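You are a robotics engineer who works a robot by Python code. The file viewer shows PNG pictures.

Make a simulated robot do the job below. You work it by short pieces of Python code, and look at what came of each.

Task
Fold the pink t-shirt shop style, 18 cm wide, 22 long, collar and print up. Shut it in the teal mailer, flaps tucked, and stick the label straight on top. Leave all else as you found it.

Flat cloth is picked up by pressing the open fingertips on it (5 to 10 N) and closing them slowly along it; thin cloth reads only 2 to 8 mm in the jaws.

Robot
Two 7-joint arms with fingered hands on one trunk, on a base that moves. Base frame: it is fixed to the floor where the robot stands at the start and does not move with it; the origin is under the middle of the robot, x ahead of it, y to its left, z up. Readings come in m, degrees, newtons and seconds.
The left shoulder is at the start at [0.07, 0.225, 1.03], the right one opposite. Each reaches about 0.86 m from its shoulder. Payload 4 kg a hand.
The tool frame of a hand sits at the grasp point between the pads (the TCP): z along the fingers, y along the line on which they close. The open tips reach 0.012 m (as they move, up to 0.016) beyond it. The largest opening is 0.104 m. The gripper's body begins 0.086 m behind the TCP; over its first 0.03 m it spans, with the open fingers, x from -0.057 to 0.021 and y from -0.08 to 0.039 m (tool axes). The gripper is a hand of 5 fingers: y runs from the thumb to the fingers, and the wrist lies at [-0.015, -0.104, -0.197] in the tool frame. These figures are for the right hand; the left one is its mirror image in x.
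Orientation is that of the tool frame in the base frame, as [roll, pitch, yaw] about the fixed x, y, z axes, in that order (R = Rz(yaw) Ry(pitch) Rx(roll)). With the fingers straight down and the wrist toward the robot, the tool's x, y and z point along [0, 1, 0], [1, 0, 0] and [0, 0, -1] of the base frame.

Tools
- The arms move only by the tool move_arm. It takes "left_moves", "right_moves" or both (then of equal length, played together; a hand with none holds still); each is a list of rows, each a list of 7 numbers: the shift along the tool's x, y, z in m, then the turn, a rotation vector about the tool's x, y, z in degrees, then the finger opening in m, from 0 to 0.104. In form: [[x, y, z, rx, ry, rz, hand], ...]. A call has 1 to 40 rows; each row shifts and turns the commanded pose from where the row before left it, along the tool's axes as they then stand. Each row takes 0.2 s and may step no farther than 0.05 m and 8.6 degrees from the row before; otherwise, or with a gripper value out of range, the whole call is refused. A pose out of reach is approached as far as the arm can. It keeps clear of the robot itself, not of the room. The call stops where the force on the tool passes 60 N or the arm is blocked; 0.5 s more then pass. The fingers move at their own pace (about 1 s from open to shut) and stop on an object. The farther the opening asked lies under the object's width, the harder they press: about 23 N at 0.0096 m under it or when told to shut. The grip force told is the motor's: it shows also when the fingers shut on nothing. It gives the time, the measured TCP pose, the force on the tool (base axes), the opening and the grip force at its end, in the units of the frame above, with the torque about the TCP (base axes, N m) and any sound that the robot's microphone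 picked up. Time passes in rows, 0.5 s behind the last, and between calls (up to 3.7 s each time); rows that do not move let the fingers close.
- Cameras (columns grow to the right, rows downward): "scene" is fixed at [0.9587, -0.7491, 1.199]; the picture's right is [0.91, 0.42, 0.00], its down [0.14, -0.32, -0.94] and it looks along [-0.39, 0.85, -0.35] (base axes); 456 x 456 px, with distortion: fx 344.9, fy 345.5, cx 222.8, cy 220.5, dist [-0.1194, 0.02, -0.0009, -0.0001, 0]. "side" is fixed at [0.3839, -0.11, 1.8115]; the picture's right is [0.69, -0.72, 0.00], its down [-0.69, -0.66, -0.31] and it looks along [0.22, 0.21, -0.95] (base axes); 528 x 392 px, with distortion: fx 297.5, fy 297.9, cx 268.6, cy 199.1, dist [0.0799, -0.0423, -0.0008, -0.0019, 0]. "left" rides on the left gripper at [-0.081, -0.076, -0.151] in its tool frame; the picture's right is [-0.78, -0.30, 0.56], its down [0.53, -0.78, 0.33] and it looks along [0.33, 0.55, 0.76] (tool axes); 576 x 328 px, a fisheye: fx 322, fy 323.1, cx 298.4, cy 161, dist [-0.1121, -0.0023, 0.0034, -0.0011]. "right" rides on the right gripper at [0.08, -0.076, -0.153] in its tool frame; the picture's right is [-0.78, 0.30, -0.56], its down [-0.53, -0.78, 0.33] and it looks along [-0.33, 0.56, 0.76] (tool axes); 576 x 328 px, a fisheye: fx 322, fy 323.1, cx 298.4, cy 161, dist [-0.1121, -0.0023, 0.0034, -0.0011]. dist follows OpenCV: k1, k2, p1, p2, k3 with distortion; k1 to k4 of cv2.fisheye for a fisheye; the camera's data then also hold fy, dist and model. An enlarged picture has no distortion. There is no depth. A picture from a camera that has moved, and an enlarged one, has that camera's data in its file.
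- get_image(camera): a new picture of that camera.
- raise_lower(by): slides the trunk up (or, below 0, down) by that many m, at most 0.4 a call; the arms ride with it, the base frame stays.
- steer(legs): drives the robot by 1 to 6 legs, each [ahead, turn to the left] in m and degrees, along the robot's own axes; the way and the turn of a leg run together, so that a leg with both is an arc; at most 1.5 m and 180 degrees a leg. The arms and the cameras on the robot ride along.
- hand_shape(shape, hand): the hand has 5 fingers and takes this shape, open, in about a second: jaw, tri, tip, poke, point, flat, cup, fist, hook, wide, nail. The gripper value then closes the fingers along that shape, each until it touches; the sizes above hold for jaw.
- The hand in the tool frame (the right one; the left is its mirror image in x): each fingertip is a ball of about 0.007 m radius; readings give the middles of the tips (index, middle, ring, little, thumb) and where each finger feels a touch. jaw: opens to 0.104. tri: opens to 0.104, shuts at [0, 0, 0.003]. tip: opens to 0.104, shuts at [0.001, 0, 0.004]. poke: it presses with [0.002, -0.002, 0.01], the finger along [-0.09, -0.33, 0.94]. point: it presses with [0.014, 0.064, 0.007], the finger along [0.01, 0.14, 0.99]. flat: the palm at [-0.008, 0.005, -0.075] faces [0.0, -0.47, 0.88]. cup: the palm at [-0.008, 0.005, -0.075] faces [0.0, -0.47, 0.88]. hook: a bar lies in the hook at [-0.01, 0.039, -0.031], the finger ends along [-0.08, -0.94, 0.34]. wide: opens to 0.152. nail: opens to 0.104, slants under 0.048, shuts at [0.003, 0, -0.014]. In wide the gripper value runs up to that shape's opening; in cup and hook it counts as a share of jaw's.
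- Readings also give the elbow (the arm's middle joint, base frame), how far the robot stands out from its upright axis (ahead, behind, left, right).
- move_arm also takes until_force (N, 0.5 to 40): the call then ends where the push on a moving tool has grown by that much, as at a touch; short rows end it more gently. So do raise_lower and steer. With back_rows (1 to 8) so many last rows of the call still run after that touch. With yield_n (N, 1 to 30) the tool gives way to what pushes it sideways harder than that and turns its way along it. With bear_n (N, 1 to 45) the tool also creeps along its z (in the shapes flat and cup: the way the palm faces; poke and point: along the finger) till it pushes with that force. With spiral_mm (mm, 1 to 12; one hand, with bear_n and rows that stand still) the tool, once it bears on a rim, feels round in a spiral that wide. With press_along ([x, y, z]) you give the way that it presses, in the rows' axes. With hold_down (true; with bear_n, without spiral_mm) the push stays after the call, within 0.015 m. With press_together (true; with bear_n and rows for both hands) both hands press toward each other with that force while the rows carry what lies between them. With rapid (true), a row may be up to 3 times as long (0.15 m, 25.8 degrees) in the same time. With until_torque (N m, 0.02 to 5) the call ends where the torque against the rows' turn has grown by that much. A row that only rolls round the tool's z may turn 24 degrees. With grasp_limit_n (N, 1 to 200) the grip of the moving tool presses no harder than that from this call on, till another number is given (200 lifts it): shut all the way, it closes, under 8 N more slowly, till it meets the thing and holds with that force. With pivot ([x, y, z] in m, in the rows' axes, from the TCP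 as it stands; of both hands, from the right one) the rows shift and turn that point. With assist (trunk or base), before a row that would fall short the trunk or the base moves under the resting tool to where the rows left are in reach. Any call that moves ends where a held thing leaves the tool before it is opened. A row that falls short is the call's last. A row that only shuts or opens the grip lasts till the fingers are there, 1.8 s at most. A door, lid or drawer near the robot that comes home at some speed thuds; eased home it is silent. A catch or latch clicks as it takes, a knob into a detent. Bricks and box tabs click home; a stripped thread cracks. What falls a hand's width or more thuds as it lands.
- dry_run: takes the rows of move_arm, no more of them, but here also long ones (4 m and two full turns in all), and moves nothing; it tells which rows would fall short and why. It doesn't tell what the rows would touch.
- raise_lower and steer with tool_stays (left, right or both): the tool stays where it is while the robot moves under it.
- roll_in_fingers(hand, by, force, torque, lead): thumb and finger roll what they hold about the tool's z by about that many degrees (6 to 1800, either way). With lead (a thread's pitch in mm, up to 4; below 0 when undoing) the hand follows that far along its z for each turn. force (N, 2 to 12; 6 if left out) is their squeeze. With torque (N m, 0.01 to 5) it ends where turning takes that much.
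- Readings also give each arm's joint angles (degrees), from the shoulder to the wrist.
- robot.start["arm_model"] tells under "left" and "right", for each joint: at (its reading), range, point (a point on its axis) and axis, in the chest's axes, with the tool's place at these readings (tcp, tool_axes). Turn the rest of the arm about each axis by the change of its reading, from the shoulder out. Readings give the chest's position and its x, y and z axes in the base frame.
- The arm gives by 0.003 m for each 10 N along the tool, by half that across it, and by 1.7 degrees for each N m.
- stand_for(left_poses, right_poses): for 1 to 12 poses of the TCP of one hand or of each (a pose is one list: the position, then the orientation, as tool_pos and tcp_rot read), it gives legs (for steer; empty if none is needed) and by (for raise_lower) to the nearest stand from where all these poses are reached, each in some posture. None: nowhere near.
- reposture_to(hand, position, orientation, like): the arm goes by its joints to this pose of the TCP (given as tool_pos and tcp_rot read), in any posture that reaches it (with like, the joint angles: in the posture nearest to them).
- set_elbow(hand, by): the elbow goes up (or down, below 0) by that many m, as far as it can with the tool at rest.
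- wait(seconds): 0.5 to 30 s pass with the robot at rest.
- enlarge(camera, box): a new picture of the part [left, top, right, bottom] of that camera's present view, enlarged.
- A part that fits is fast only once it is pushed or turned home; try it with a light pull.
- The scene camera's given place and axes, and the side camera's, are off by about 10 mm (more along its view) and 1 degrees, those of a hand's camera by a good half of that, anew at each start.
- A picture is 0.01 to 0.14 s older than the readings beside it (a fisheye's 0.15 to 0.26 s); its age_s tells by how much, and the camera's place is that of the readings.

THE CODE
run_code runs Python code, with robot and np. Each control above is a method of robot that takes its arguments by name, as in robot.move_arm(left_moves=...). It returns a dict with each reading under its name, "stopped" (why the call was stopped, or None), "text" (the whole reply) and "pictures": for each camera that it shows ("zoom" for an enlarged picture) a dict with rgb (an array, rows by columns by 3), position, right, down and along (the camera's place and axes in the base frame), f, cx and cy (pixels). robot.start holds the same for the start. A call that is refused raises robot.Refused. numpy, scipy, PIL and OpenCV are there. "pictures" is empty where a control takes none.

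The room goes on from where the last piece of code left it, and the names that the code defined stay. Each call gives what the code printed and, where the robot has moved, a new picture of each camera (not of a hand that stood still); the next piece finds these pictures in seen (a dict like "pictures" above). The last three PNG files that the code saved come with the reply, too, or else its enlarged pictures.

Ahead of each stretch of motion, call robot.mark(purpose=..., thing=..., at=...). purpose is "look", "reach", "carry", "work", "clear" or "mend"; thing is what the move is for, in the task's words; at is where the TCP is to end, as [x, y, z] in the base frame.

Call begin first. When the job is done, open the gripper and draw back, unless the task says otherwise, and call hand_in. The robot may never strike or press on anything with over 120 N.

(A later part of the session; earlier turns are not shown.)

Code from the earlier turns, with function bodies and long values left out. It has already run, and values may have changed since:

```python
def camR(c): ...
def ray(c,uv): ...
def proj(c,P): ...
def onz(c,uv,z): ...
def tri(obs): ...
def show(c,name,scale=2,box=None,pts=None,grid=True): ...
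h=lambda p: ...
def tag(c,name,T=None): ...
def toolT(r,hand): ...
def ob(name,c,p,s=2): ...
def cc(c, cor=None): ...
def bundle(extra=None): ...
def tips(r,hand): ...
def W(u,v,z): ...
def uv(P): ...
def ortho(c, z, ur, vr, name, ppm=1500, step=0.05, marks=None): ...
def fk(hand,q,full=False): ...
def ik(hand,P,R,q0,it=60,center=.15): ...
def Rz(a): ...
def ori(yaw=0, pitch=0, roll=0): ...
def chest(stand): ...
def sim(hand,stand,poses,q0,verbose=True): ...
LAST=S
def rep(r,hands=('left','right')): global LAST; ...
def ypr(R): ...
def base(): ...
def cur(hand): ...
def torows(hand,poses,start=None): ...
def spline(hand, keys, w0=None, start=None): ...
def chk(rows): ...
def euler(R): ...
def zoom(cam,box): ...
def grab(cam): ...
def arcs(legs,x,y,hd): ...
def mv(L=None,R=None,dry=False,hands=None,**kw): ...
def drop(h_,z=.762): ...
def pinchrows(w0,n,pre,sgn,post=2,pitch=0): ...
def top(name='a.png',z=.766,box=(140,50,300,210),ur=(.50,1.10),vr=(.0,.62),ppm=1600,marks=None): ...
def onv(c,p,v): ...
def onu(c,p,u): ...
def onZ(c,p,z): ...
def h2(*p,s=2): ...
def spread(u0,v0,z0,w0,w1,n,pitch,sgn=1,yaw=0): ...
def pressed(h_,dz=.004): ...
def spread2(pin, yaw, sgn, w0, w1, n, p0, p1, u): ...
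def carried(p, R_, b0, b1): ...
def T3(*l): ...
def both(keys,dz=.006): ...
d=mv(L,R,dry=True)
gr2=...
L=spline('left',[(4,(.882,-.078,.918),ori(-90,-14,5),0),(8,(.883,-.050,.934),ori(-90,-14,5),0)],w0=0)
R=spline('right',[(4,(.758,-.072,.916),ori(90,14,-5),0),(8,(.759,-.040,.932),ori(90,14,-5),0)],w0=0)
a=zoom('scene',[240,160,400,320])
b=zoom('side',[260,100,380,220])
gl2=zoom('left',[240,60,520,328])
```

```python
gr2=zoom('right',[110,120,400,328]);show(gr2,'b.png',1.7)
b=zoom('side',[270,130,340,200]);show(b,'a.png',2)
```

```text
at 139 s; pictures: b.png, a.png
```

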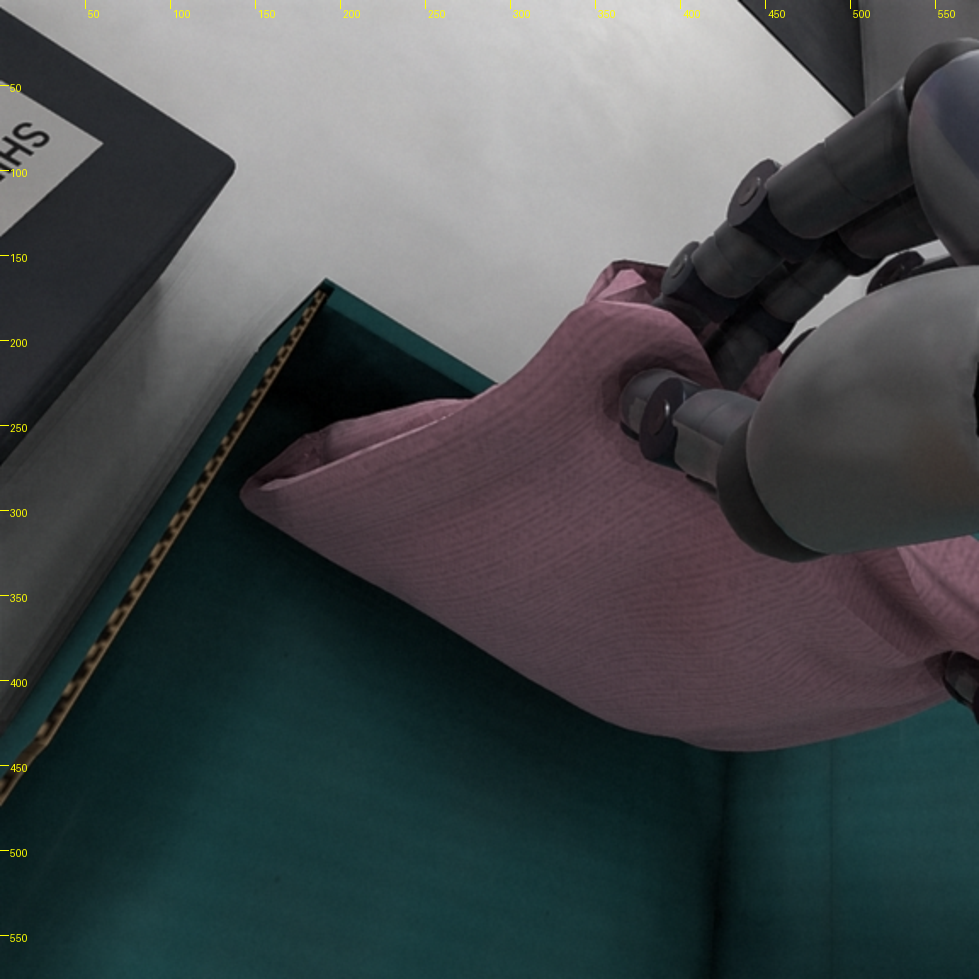

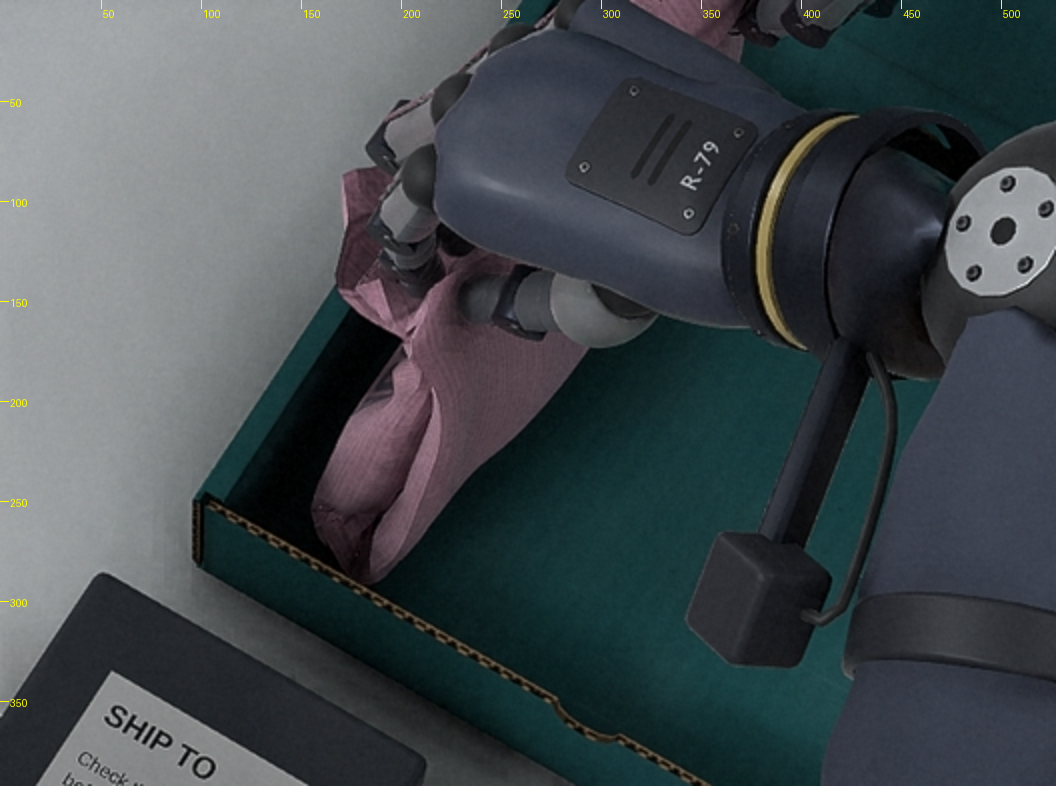

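```python
robot.mark(purpose='carry',thing='pink t-shirt',at=W(.82,-.162,.797).tolist())
L=spline('left',[(3,(.883,-.034,.936),ori(-90,-14,5),0),(6,(.883,-.040,.920),ori(-90,-14,5),0),(11,(.881,-.092,.897),ori(-90,-14,5),0),(16,(.879,-.142,.843),ori(-90,-14,4),0),(20,(.878,-.160,.799),ori(-90,-14,3),0)],w0=0)
R=spline('right',[(3,(.759,-.026,.928),ori(90,14,-5),0),(6,(.759,-.034,.913),ori(90,14,-5),0),(11,(.757,-.090,.893),ori(90,14,-5),0),(16,(.755,-.143,.841),ori(90,13,-4),0),(20,(.754,-.163,.799),ori(90,12,-3),0)],w0=0)
d=mv(L,R,dry=True)
if 'every row' in d['text']:
    mv(L,R)
    b=zoom('side',[260,100,380,220]);ortho(b,.785,(.66,.98),(-.29,.05),'a.png',ppm=3000,step=.02)
    gl2=zoom('left',[240,60,520,328]);show(gl2,'b.png',1.7)
    gr2=zoom('right',[110,0,400,300]);show(gr2,'c.png',1.7)
```

```text
[(20, np.float64(0.016), np.float64(0.3)), (20, np.float64(0.016), np.float64(0.4))]
every row is in reach
left fingertips at the last pose, as now bent (base frame): [[0.889, 0.009, 0.792], [0.906, 0.015, 0.794], [0.919, 0.021, 0.799], [0.935, 0.019, 0.811], [0.889, 0.026, 0.8]]
right fingertips at the last pose, as now bent (base frame): [[0.765, 0.004, 0.796], [0.781, 0.005, 0.798], [0.797, 0.002, 0.801], [0.813, 0.004, 0.814], [0.771, -0.014, 0.796]]
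[(20, np.float64(0.016), np.float64(0.3)), (20, np.float64(0.016), np.float64(0.4))]
t=143.8 stopped: None
l uvz [ 0.8775 -0.1608  0.7991] ypr [-90.3 -13.8   3.1] F [0.3 4.3 3.5] w 0.0058 gf 18.1 q [ 66  17 -69  66  64 -68  -9]
r uvz [ 0.7543 -0.1638  0.7996] ypr [89.6 12.  -3. ] F [ 1.1 -1.7 -3.4] w 0.0042 gf 16.0 q [ 65  14 -71  52 113 -87 -99]
  | left joints allow a turn about the tool's z of: [40.0, -90.0]
  | right joints allow a turn about the tool's z of: [220.0, -70.0]
at 144 s; pictures: scene, right, left, side, a.png, b.png, c.png
```

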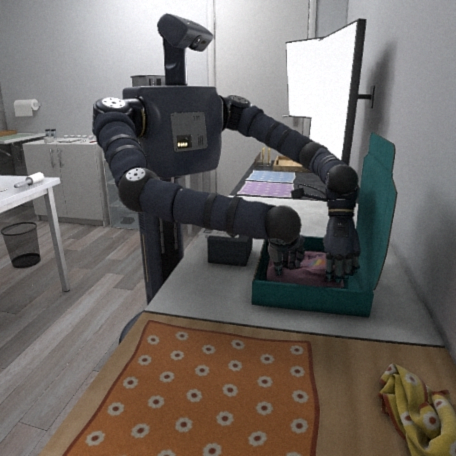

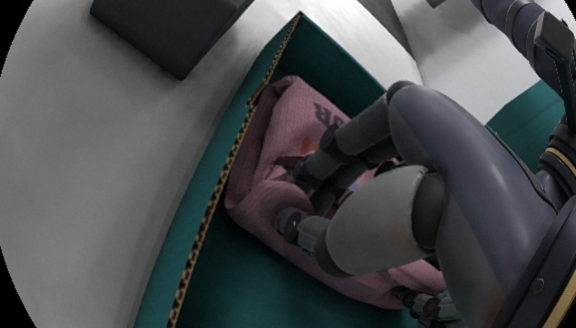

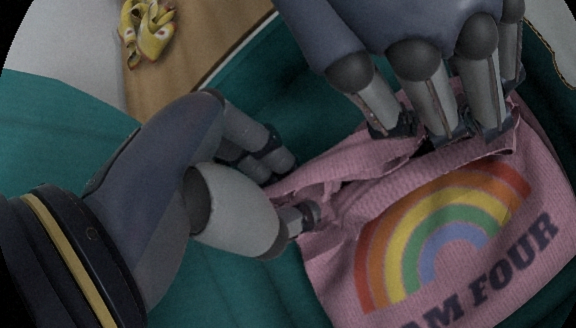

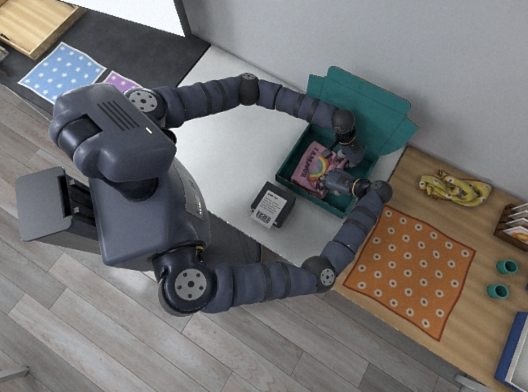

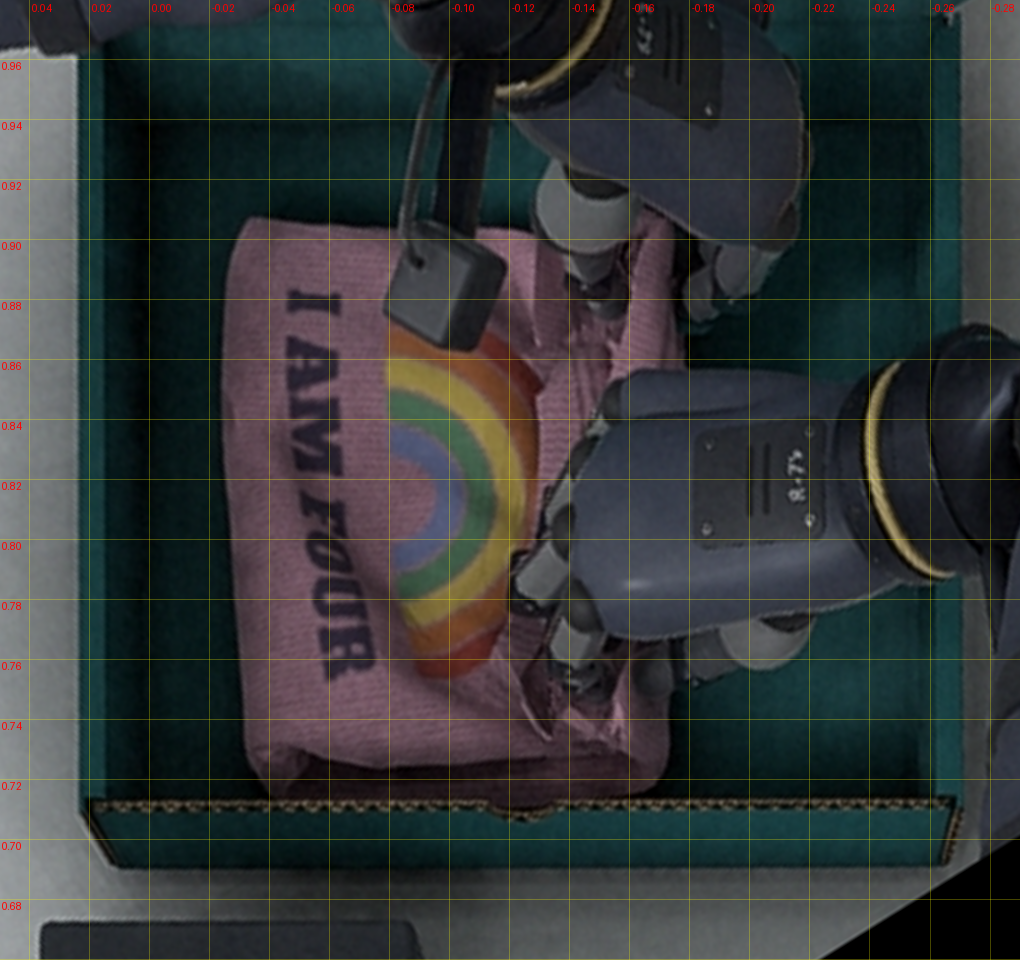

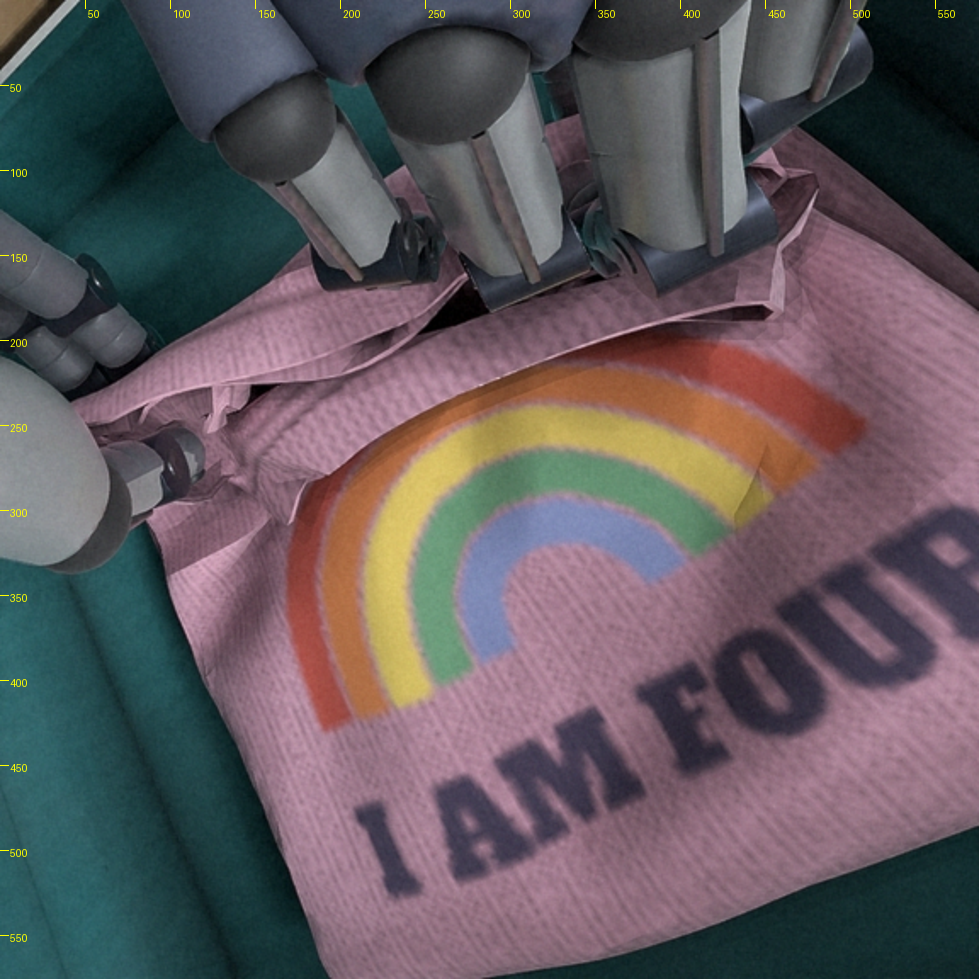

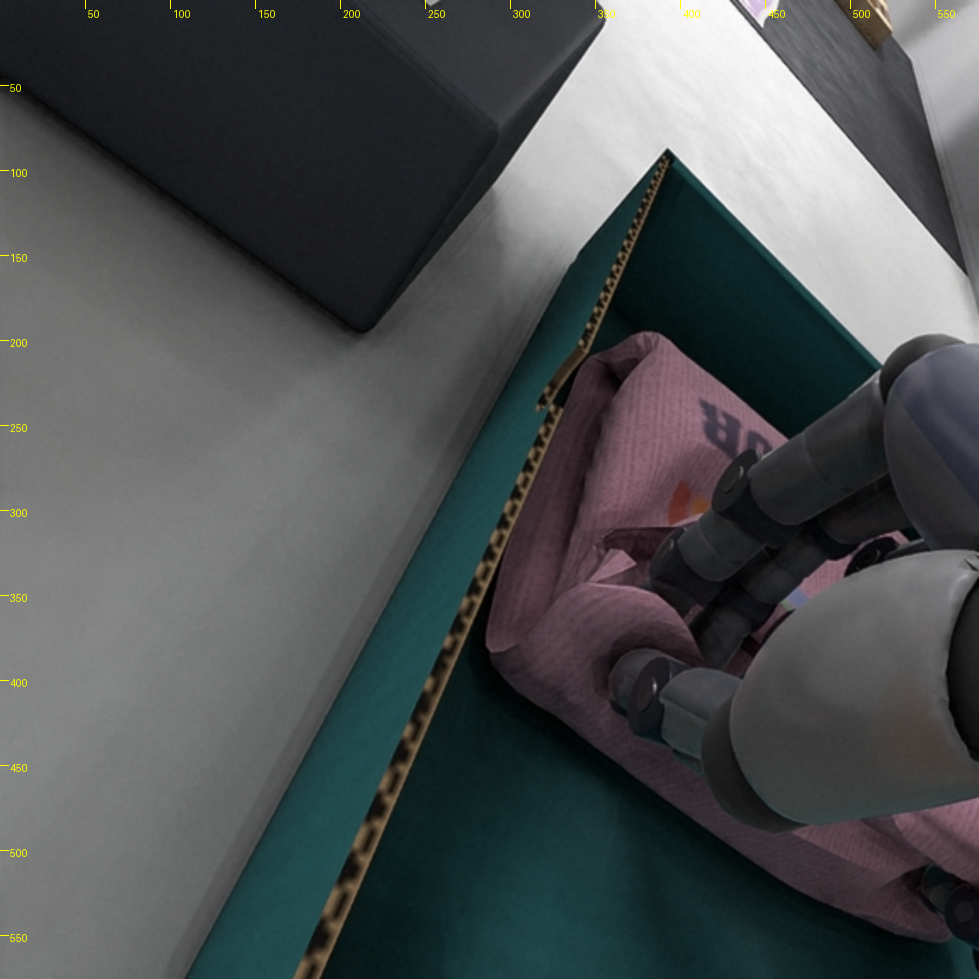

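```python
robot.mark(purpose='clear',thing='pink t-shirt',at=W(.80,-.14,.85).tolist())
L=spline('left',[(4,(.877,-.172,.797),ori(-90,-6,2),.026),(7,(.876,-.192,.797),ori(-90,2,1),.026),(11,(.870,-.185,.842),ori(-90,4,0),.022),(15,(.855,-.14,.85),ori(-90,6,0),.01)],w0=0)
R=spline('right',[(4,(.754,-.172,.797),ori(90,4,-2),.026),(7,(.754,-.192,.797),ori(90,-4,-1),.026),(11,(.753,-.185,.842),ori(90,-5,0),.022),(15,(.752,-.14,.85),ori(90,-6,0),.01)],w0=0)
d=mv(L,R,dry=True)
if 'every row' in d['text']:
    mv(L,R)
    b=zoom('side',[260,100,380,220]);ortho(b,.785,(.66,.98),(-.29,.05),'a.png',ppm=3000,step=.02)
    gl2=zoom('left',[220,20,500,300]);show(gl2,'b.png',1.7)
    a=zoom('scene',[250,220,370,320]);show(a,'c.png',2)
```

```text
[(15, np.float64(0.016), np.float64(3.2)), (15, np.float64(0.015), np.float64(3.3))]
every row is in reach
left fingertips at the last pose, as now bent (base frame): [[0.863, 0.023, 0.848], [0.879, 0.029, 0.847], [0.893, 0.037, 0.851], [0.909, 0.04, 0.863], [0.862, 0.042, 0.849]]
right fingertips at the last pose, as now bent (base frame): [[0.757, 0.026, 0.843], [0.773, 0.027, 0.844], [0.79, 0.025, 0.849], [0.805, 0.031, 0.861], [0.764, 0.008, 0.848]]
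[(15, np.float64(0.016), np.float64(3.2)), (15, np.float64(0.015), np.float64(3.3))]
t=147.4 stopped: None
l uvz [ 0.8548 -0.1389  0.8508] ypr [-89.9   5.8   0. ] F [0.1 2.  2.5] w 0.0115 gf 0.0 q [ 58  33 -62  91  65 -56  -2]
r uvz [ 0.7524 -0.1396  0.8492] ypr [90.2 -5.9 -0.2] F [ 0.6 -1.6 -5.4] w 0.0106 gf 0.1 q [ 74  16 -78  70 103 -85 -78]
  | left joints allow a turn about the tool's z of: [110.0, -90.0]
  | right joints allow a turn about the tool's z of: [210.0, -80.0]
at 147 s; pictures: scene, right, left, side, a.png, b.png, c.png
```

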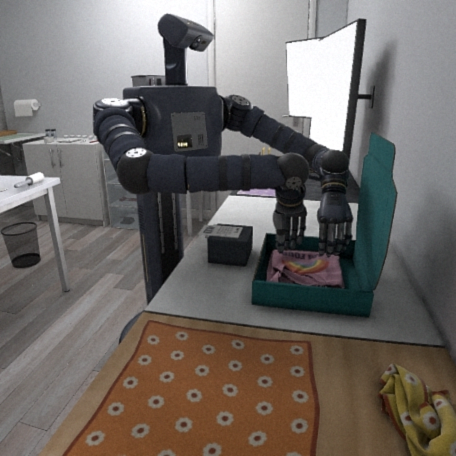

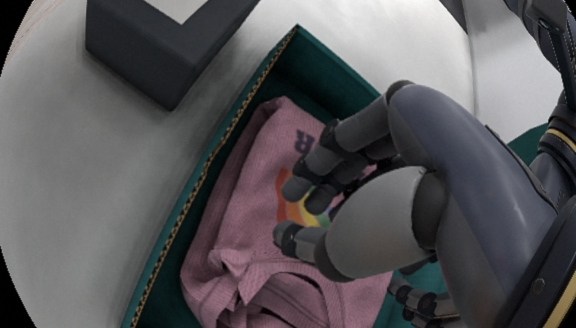

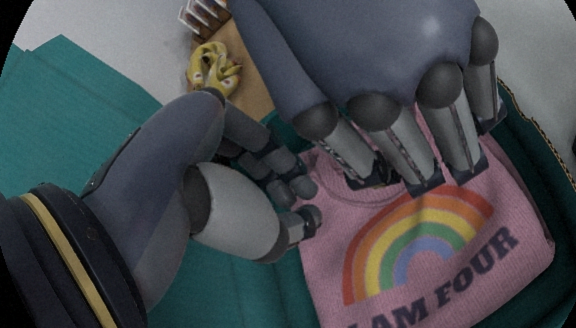

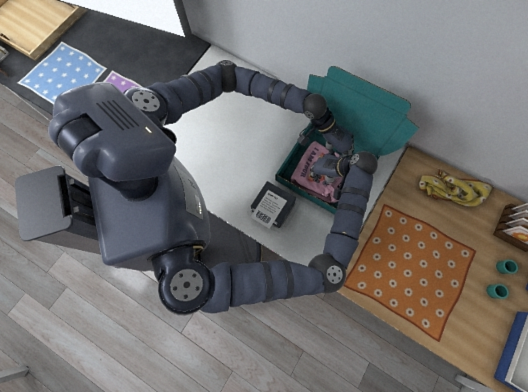

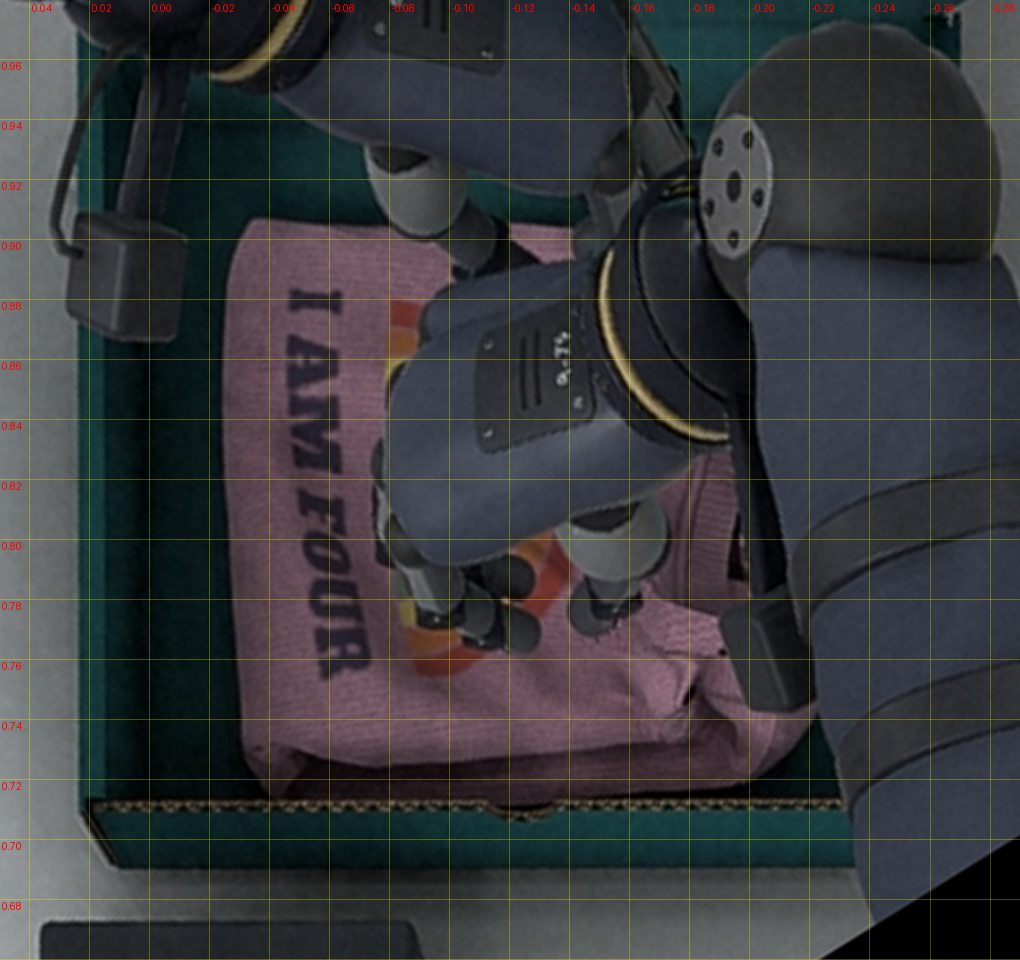

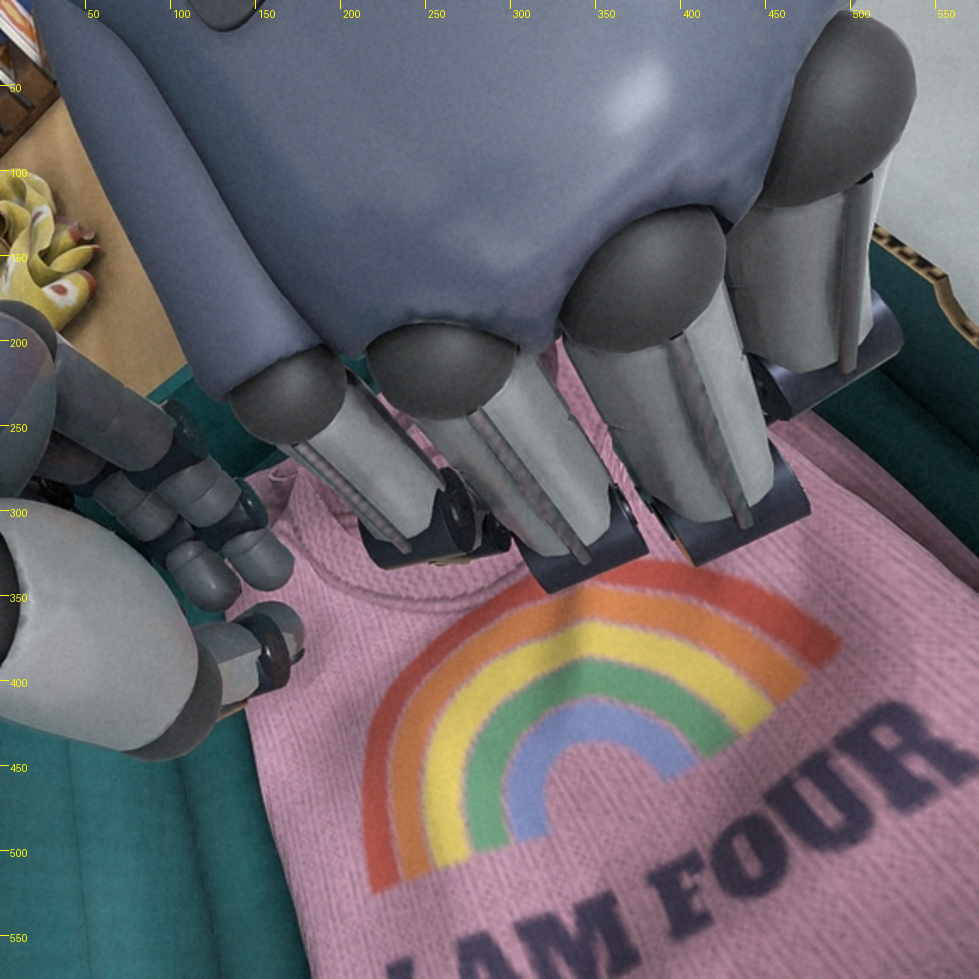

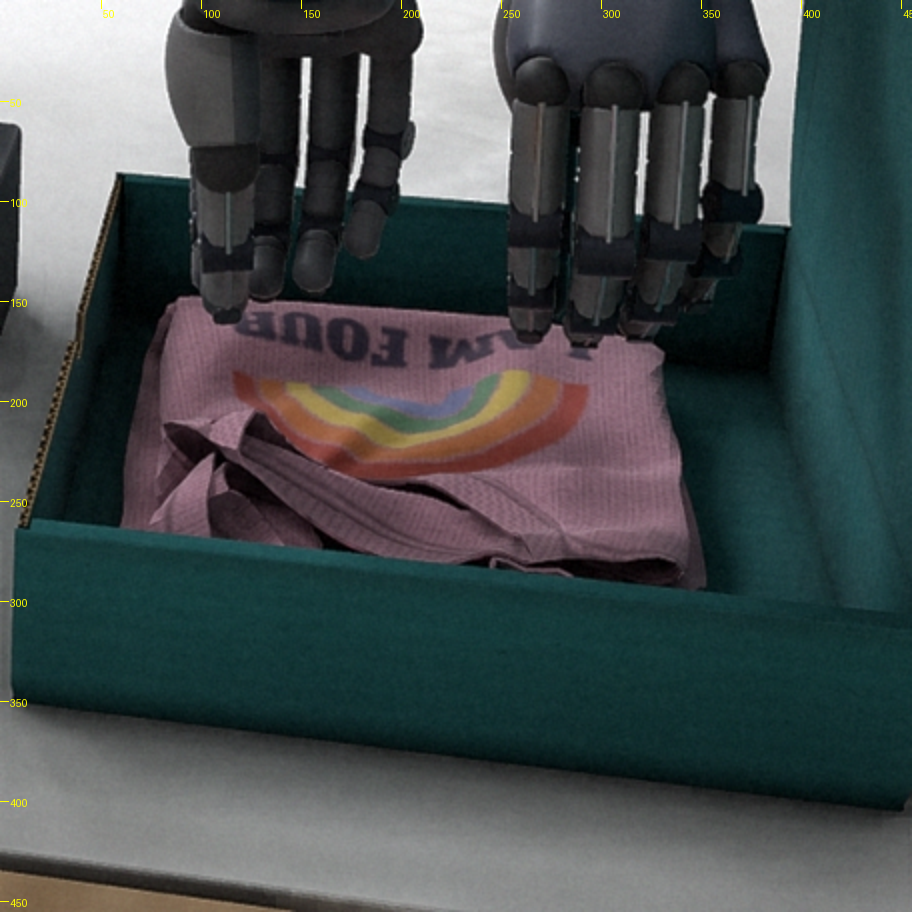

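```python
gr2=zoom('right',[150,230,400,328]);show(gr2,'b.png',1.8)
gr3=zoom('right',[100,200,420,328]);ortho(gr3,.785,(.66,.98),(-.29,-.05),'a.png',ppm=3200,step=.02)
```

```text
at 147 s; pictures: b.png, a.png
```

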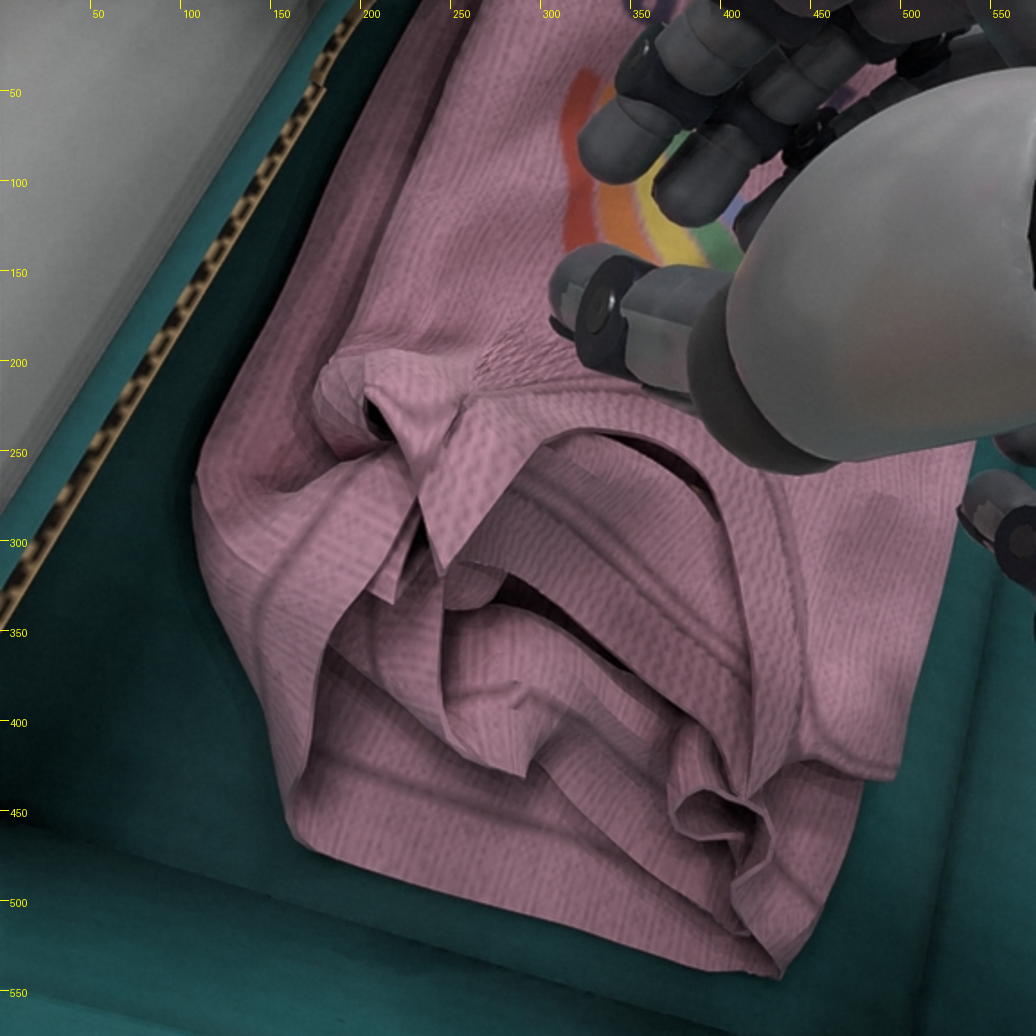

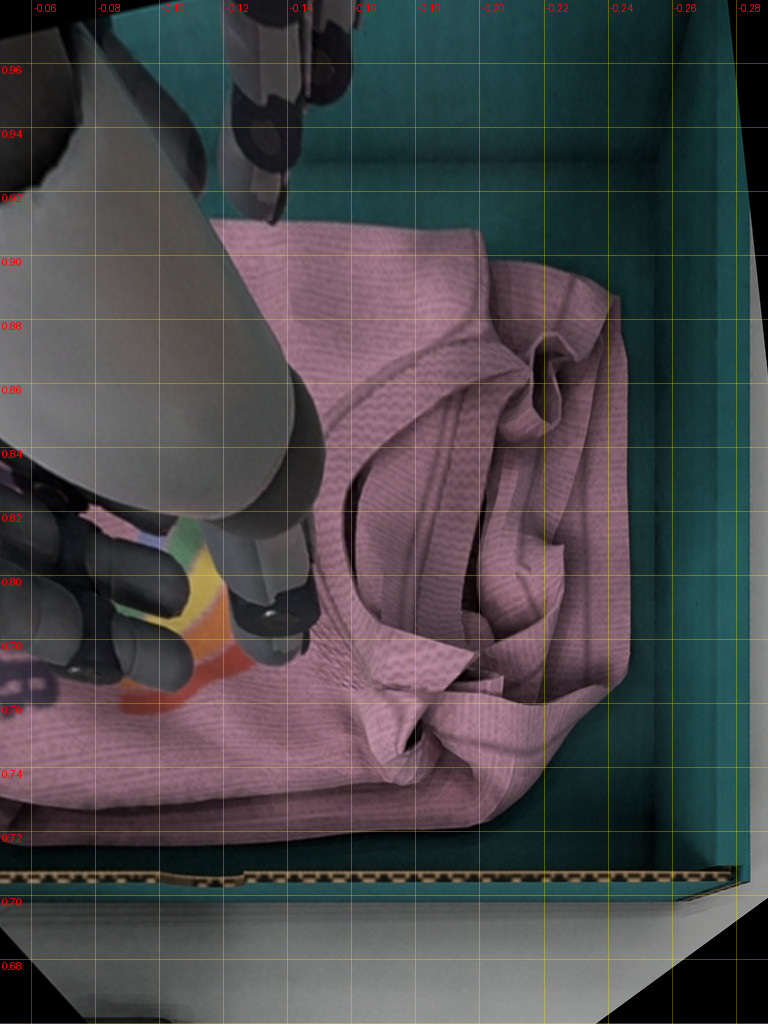

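```python
robot.mark(purpose='mend',thing='pink t-shirt',at=W(.81,-.01,.781).tolist())
L=spline('left',[(6,(.862,-.03,.852),ori(-90,0,3),.068),(8,(.862,-.018,.835),ori(-90,0,3),.068),(13,(.862,-.018,.781),ori(-90,0,3),.068),(14,(.862,-.018,.7805),ori(-90,0,3),.068),(20,(.862,-.0085,.7805),ori(-90,0,3),.049)],w0=.01)
R=spline('right',[(6,(.760,-.03,.852),ori(90,4,0),.068),(8,(.760,-.018,.835),ori(90,4,0),.068),(13,(.760,-.018,.782),ori(90,4,0),.068),(14,(.760,-.018,.7815),ori(90,4,0),.068),(20,(.760,-.0085,.7815),ori(90,4,0),.049)],w0=.01)
d=mv(L,R,dry=True)
if 'every row' in d['text']:
    mv(L[:14],R[:14])
    for h_ in('left','right'): print(h_,uv(tips(LAST,h_)))
    b=zoom('side',[260,100,380,220]);ortho(b,.78,(.66,.98),(-.29,.05),'a.png',ppm=3000,step=.02)
    a=zoom('scene',[250,200,370,320]);show(a,'c.png',2)
```

```text
[(20, np.float64(0.026), np.float64(1.8)), (20, np.float64(0.026), np.float64(2.7))]
every row is in reach
left fingertips at the last pose, as now bent (base frame): [[0.842, 0.155, 0.777], [0.859, 0.156, 0.777], [0.875, 0.159, 0.781], [0.889, 0.16, 0.794], [0.843, 0.173, 0.779]]
right fingertips at the last pose, as now bent (base frame): [[0.737, 0.155, 0.778], [0.753, 0.16, 0.778], [0.77, 0.164, 0.782], [0.785, 0.168, 0.794], [0.748, 0.134, 0.777]]
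[(14, np.float64(0.026), np.float64(1.8)), (14, np.float64(0.026), np.float64(2.7))]
t=150.7 stopped: None
l uvz [ 0.8615 -0.0189  0.7821] ypr [-89.9   0.6   3.1] F [1.8 3.7 9.4] w 0.0685 gf 0.0 q [ 48  49 -64 103  62 -51  -3]
r uvz [ 0.7598 -0.0168  0.7845] ypr [90.2  3.7 -0.5] F [-1.3  0.7  0.4] w 0.0678 gf 0.1 q [ 63   7 -78  70 102 -74 -76]
  | right_touch: [-, -, -, [-0.0438, 0.0323, -0.0315], -]
  | left joints allow a turn about the tool's z of: [170.0, -100.0]
  | right joints allow a turn about the tool's z of: [200.0, -70.0]
left [[ 0.856  -0.0593  0.7775]
 [ 0.8729 -0.0601  0.7795]
 [ 0.8891 -0.0605  0.7841]
 [ 0.9026 -0.0623  0.7982]
 [ 0.8618  0.0229  0.779 ]]
right [[ 0.7541  0.0236  0.7831]
 [ 0.7704  0.025   0.7828]
 [ 0.7876  0.0248  0.7878]
 [ 0.801   0.028   0.8004]
 [ 0.7594 -0.0583  0.7789]]
at 151 s; pictures: scene, right, left, side, a.png, c.png
```

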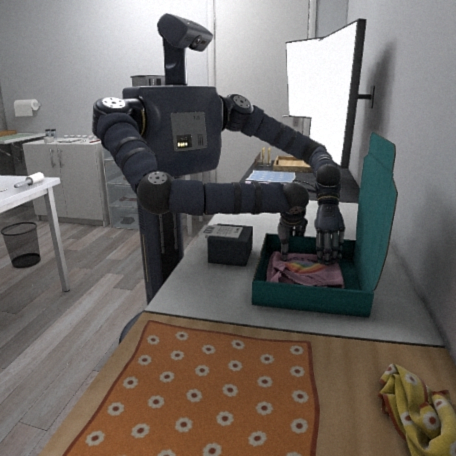

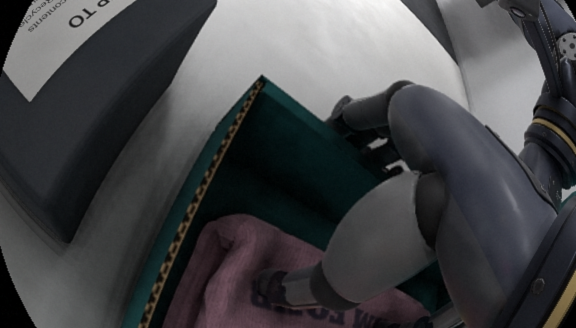

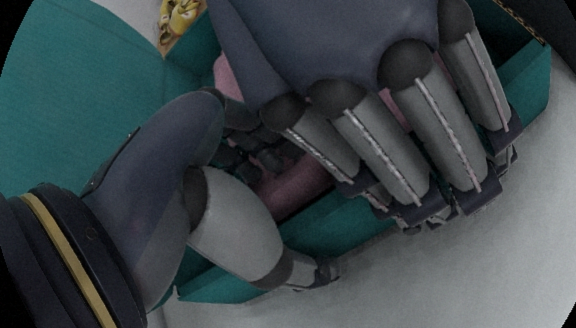

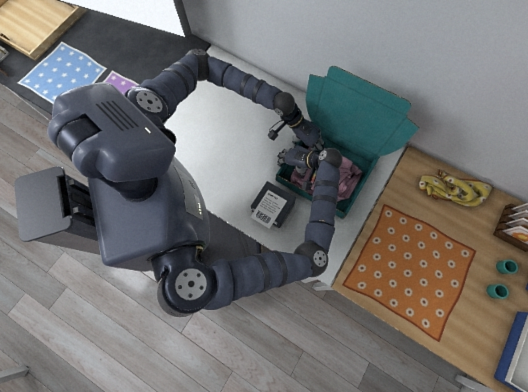

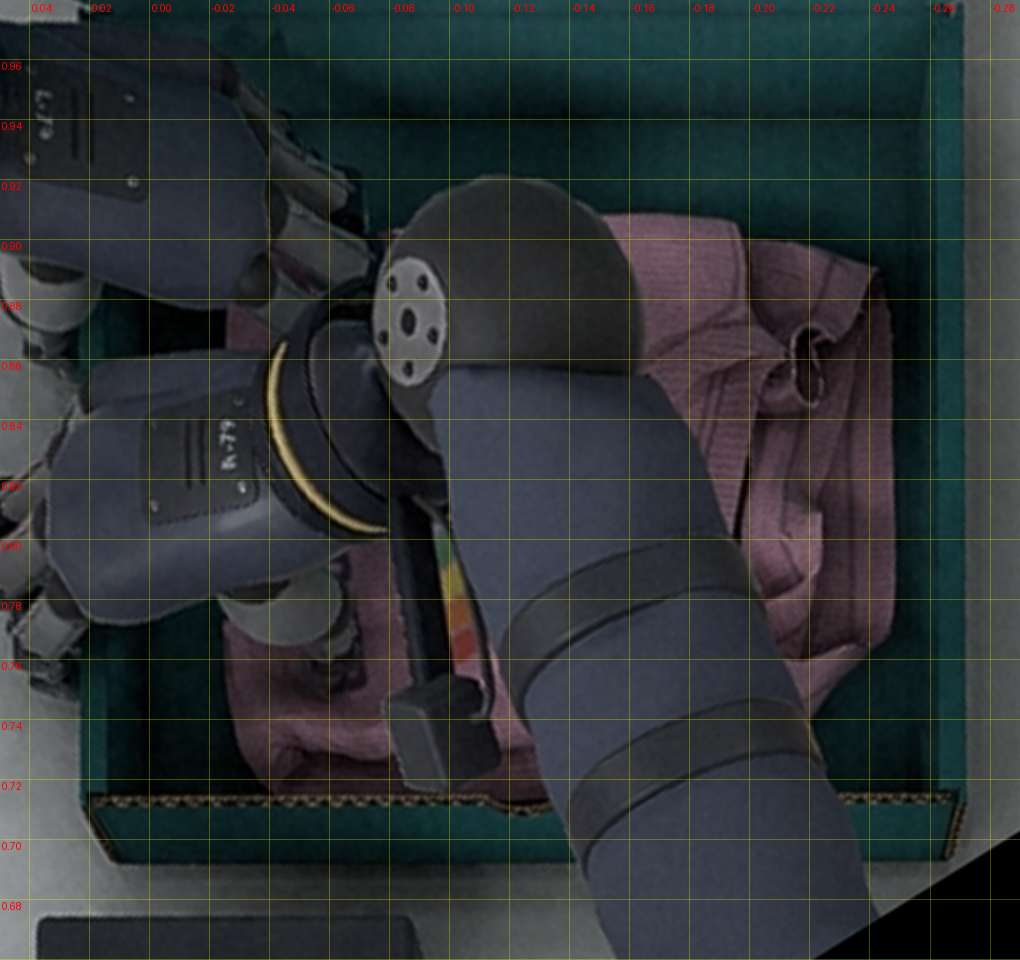

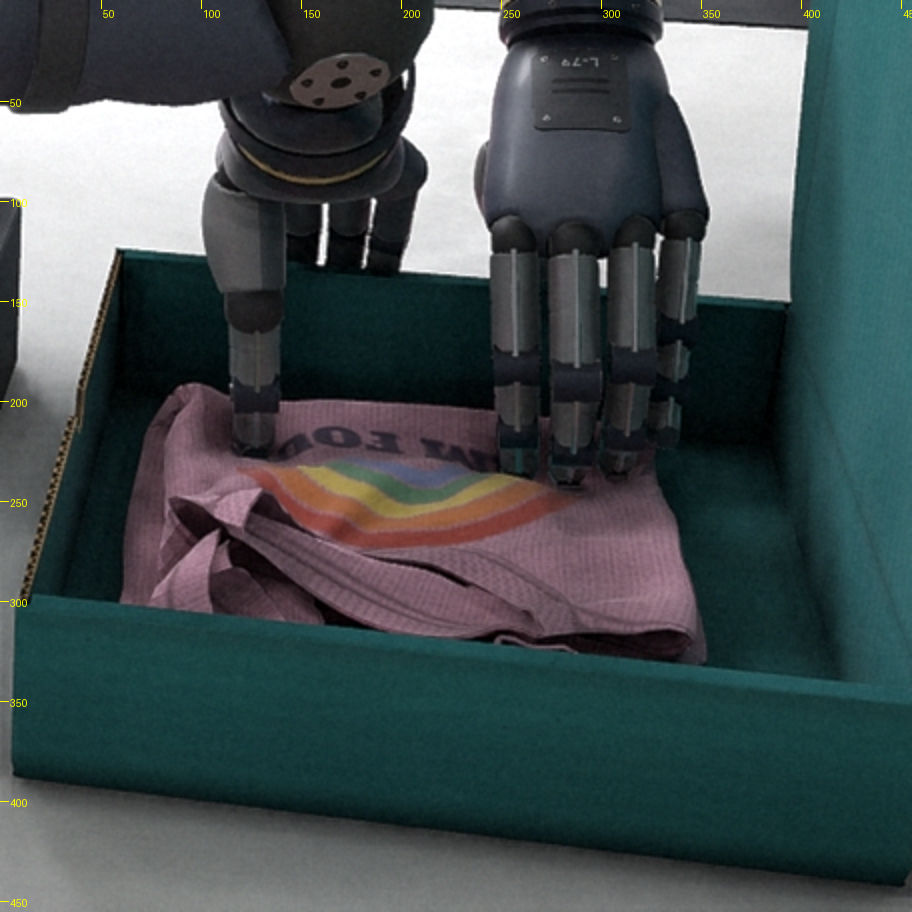

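```python
robot.mark(purpose='mend',thing='pink t-shirt',at=W(.81,-.008,.781).tolist())
L=[[0,-.0017,0,0,0,0,.068-.0034*(i+1)] for i in range(6)]
R=[[0,.0019,.0002,-.3,0,0,.068-.0034*(i+1)] for i in range(6)]
mv(L,R)
for h_ in('left','right'): print(h_,uv(tips(LAST,h_)))
b=zoom('side',[260,100,380,220]);ortho(b,.78,(.66,.98),(-.29,.05),'a.png',ppm=3000,step=.02)
a=zoom('scene',[250,200,370,320]);show(a,'c.png',2)
```

```text
[(6, np.float64(0.002), np.float64(0.0)), (6, np.float64(0.002), np.float64(0.3))]
t=152.4 stopped: None
l uvz [ 0.8618 -0.0101  0.782 ] ypr [-90.    0.5   3.1] F [0.8 1.6 6.8] w 0.048 gf 0.2 q [ 47  51 -63 104  62 -51  -4]
r uvz [ 0.7598 -0.0079  0.7841] ypr [89.9  5.1 -0.1] F [ 0.4 -3.1  0.8] w 0.0486 gf 0.0 q [ 64   7 -80  69 104 -73 -75]
  | left joints allow a turn about the tool's z of: [170.0, -100.0]
  | right joints allow a turn about the tool's z of: [200.0, -70.0]
left [[ 0.8559 -0.0412  0.7779]
 [ 0.8726 -0.0421  0.7788]
 [ 0.8889 -0.0409  0.784 ]
 [ 0.9042 -0.044   0.7967]
 [ 0.8619  0.0217  0.7784]]
right [[ 0.7534  0.0219  0.783 ]
 [ 0.7706  0.0233  0.7833]
 [ 0.7886  0.0207  0.785 ]
 [ 0.8015  0.0218  0.7992]
 [ 0.7597 -0.0412  0.7774]]
at 152 s; pictures: scene, right, left, side, a.png, c.png
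```

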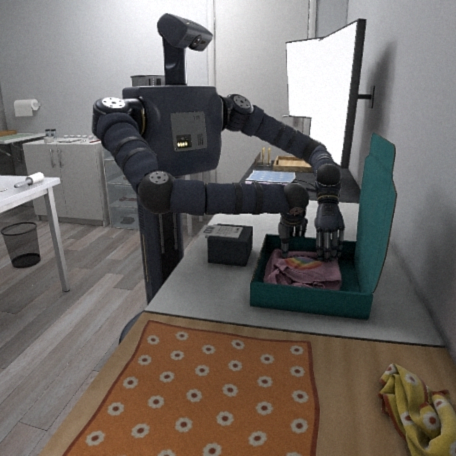

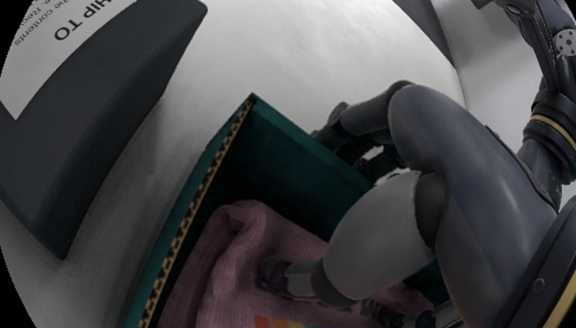

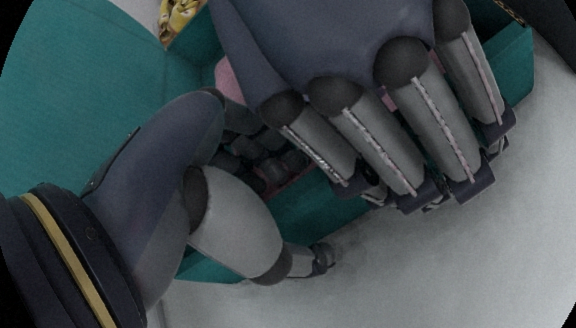

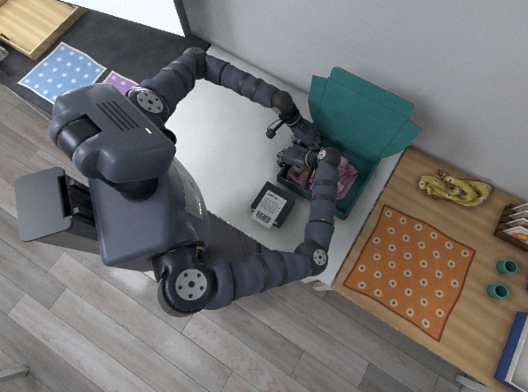

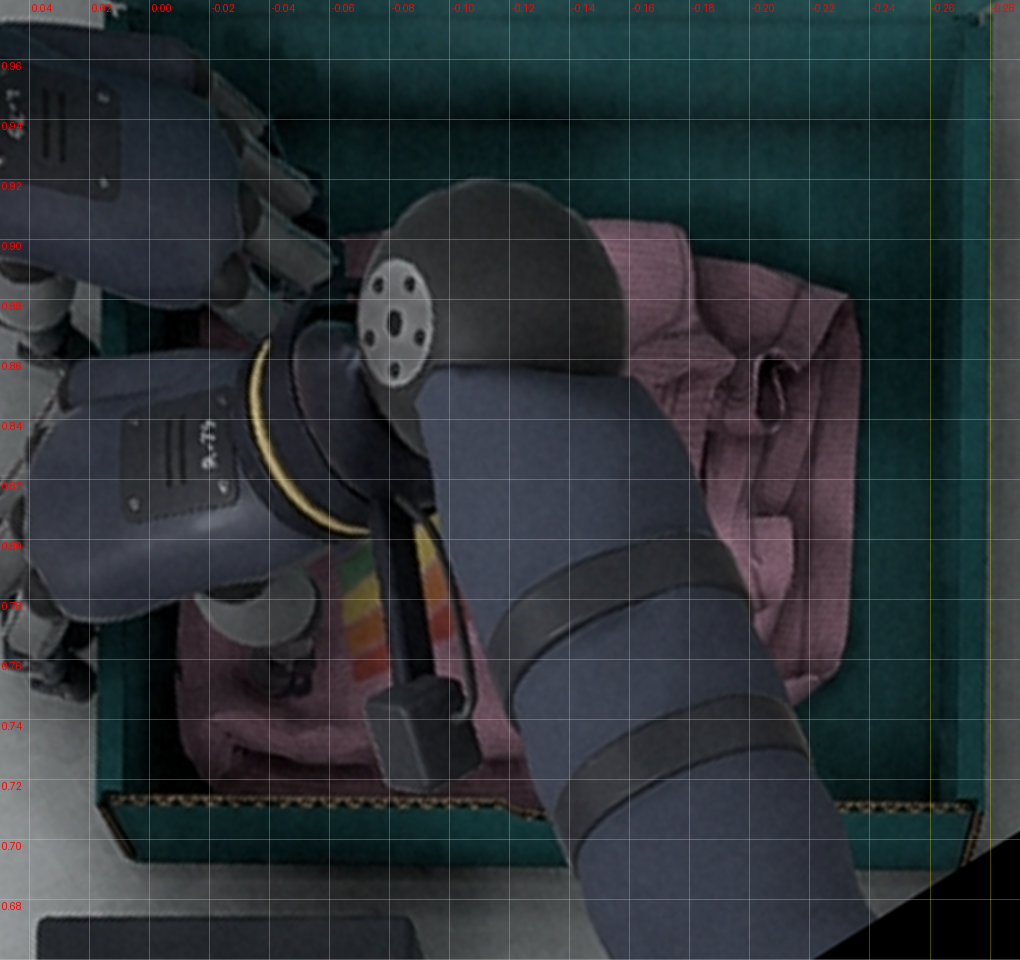

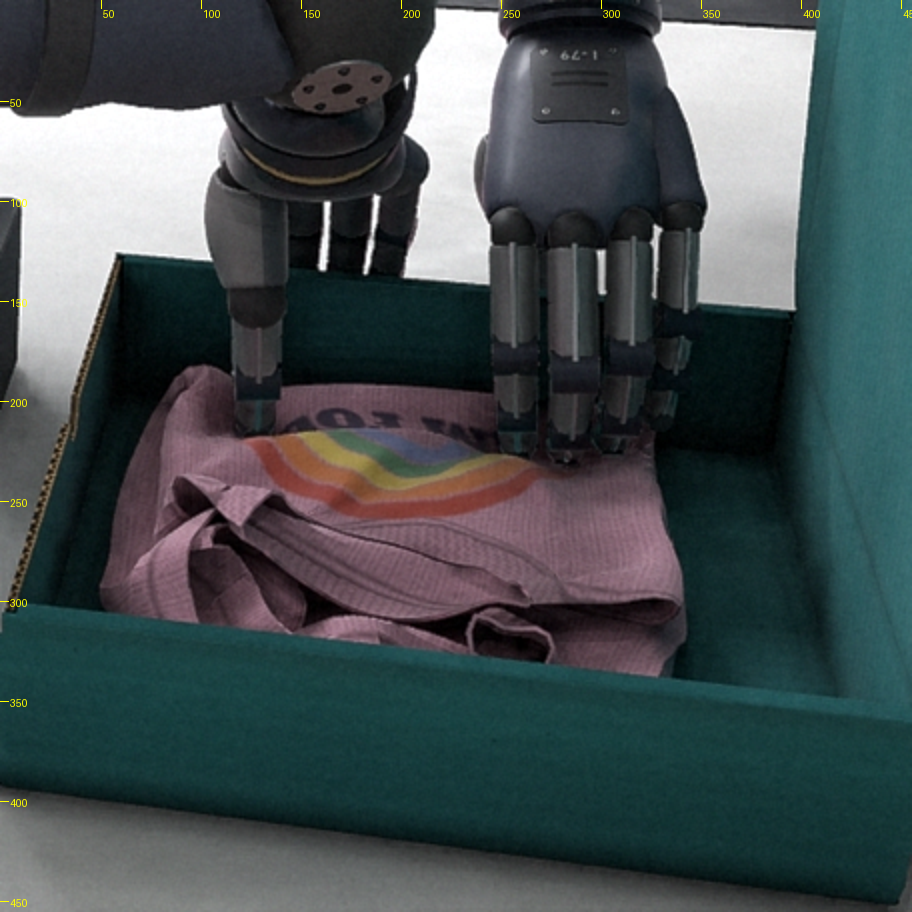

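```python
b=zoom('side',[260,100,380,220]); ortho(b,.78,(.66,.98),(-.29,.05),'a.png',ppm=3000,step=.02)
s=zoom('scene',[250,200,370,320]); show(s,'b.png',1)
print(cur('left'),cur('right'),base())
```

```text
(array([ 0.8618, -0.0101,  0.782 ]), array([[ 0.9778,  0.2023,  0.0547],
       [ 0.2025, -0.9793,  0.0024],
       [ 0.0541,  0.0087, -0.9985]])) (array([ 0.7598, -0.0079,  0.7841]), array([[-0.9796, -0.2004, -0.0162],
       [-0.2011,  0.9757,  0.0874],
       [-0.0017,  0.0889, -0.996 ]])) (np.float64(0.352505356583087), np.float64(0.19272058421515498), np.float64(-39.2), 1.1401)
at 152 s; pictures: a.png, b.png
```

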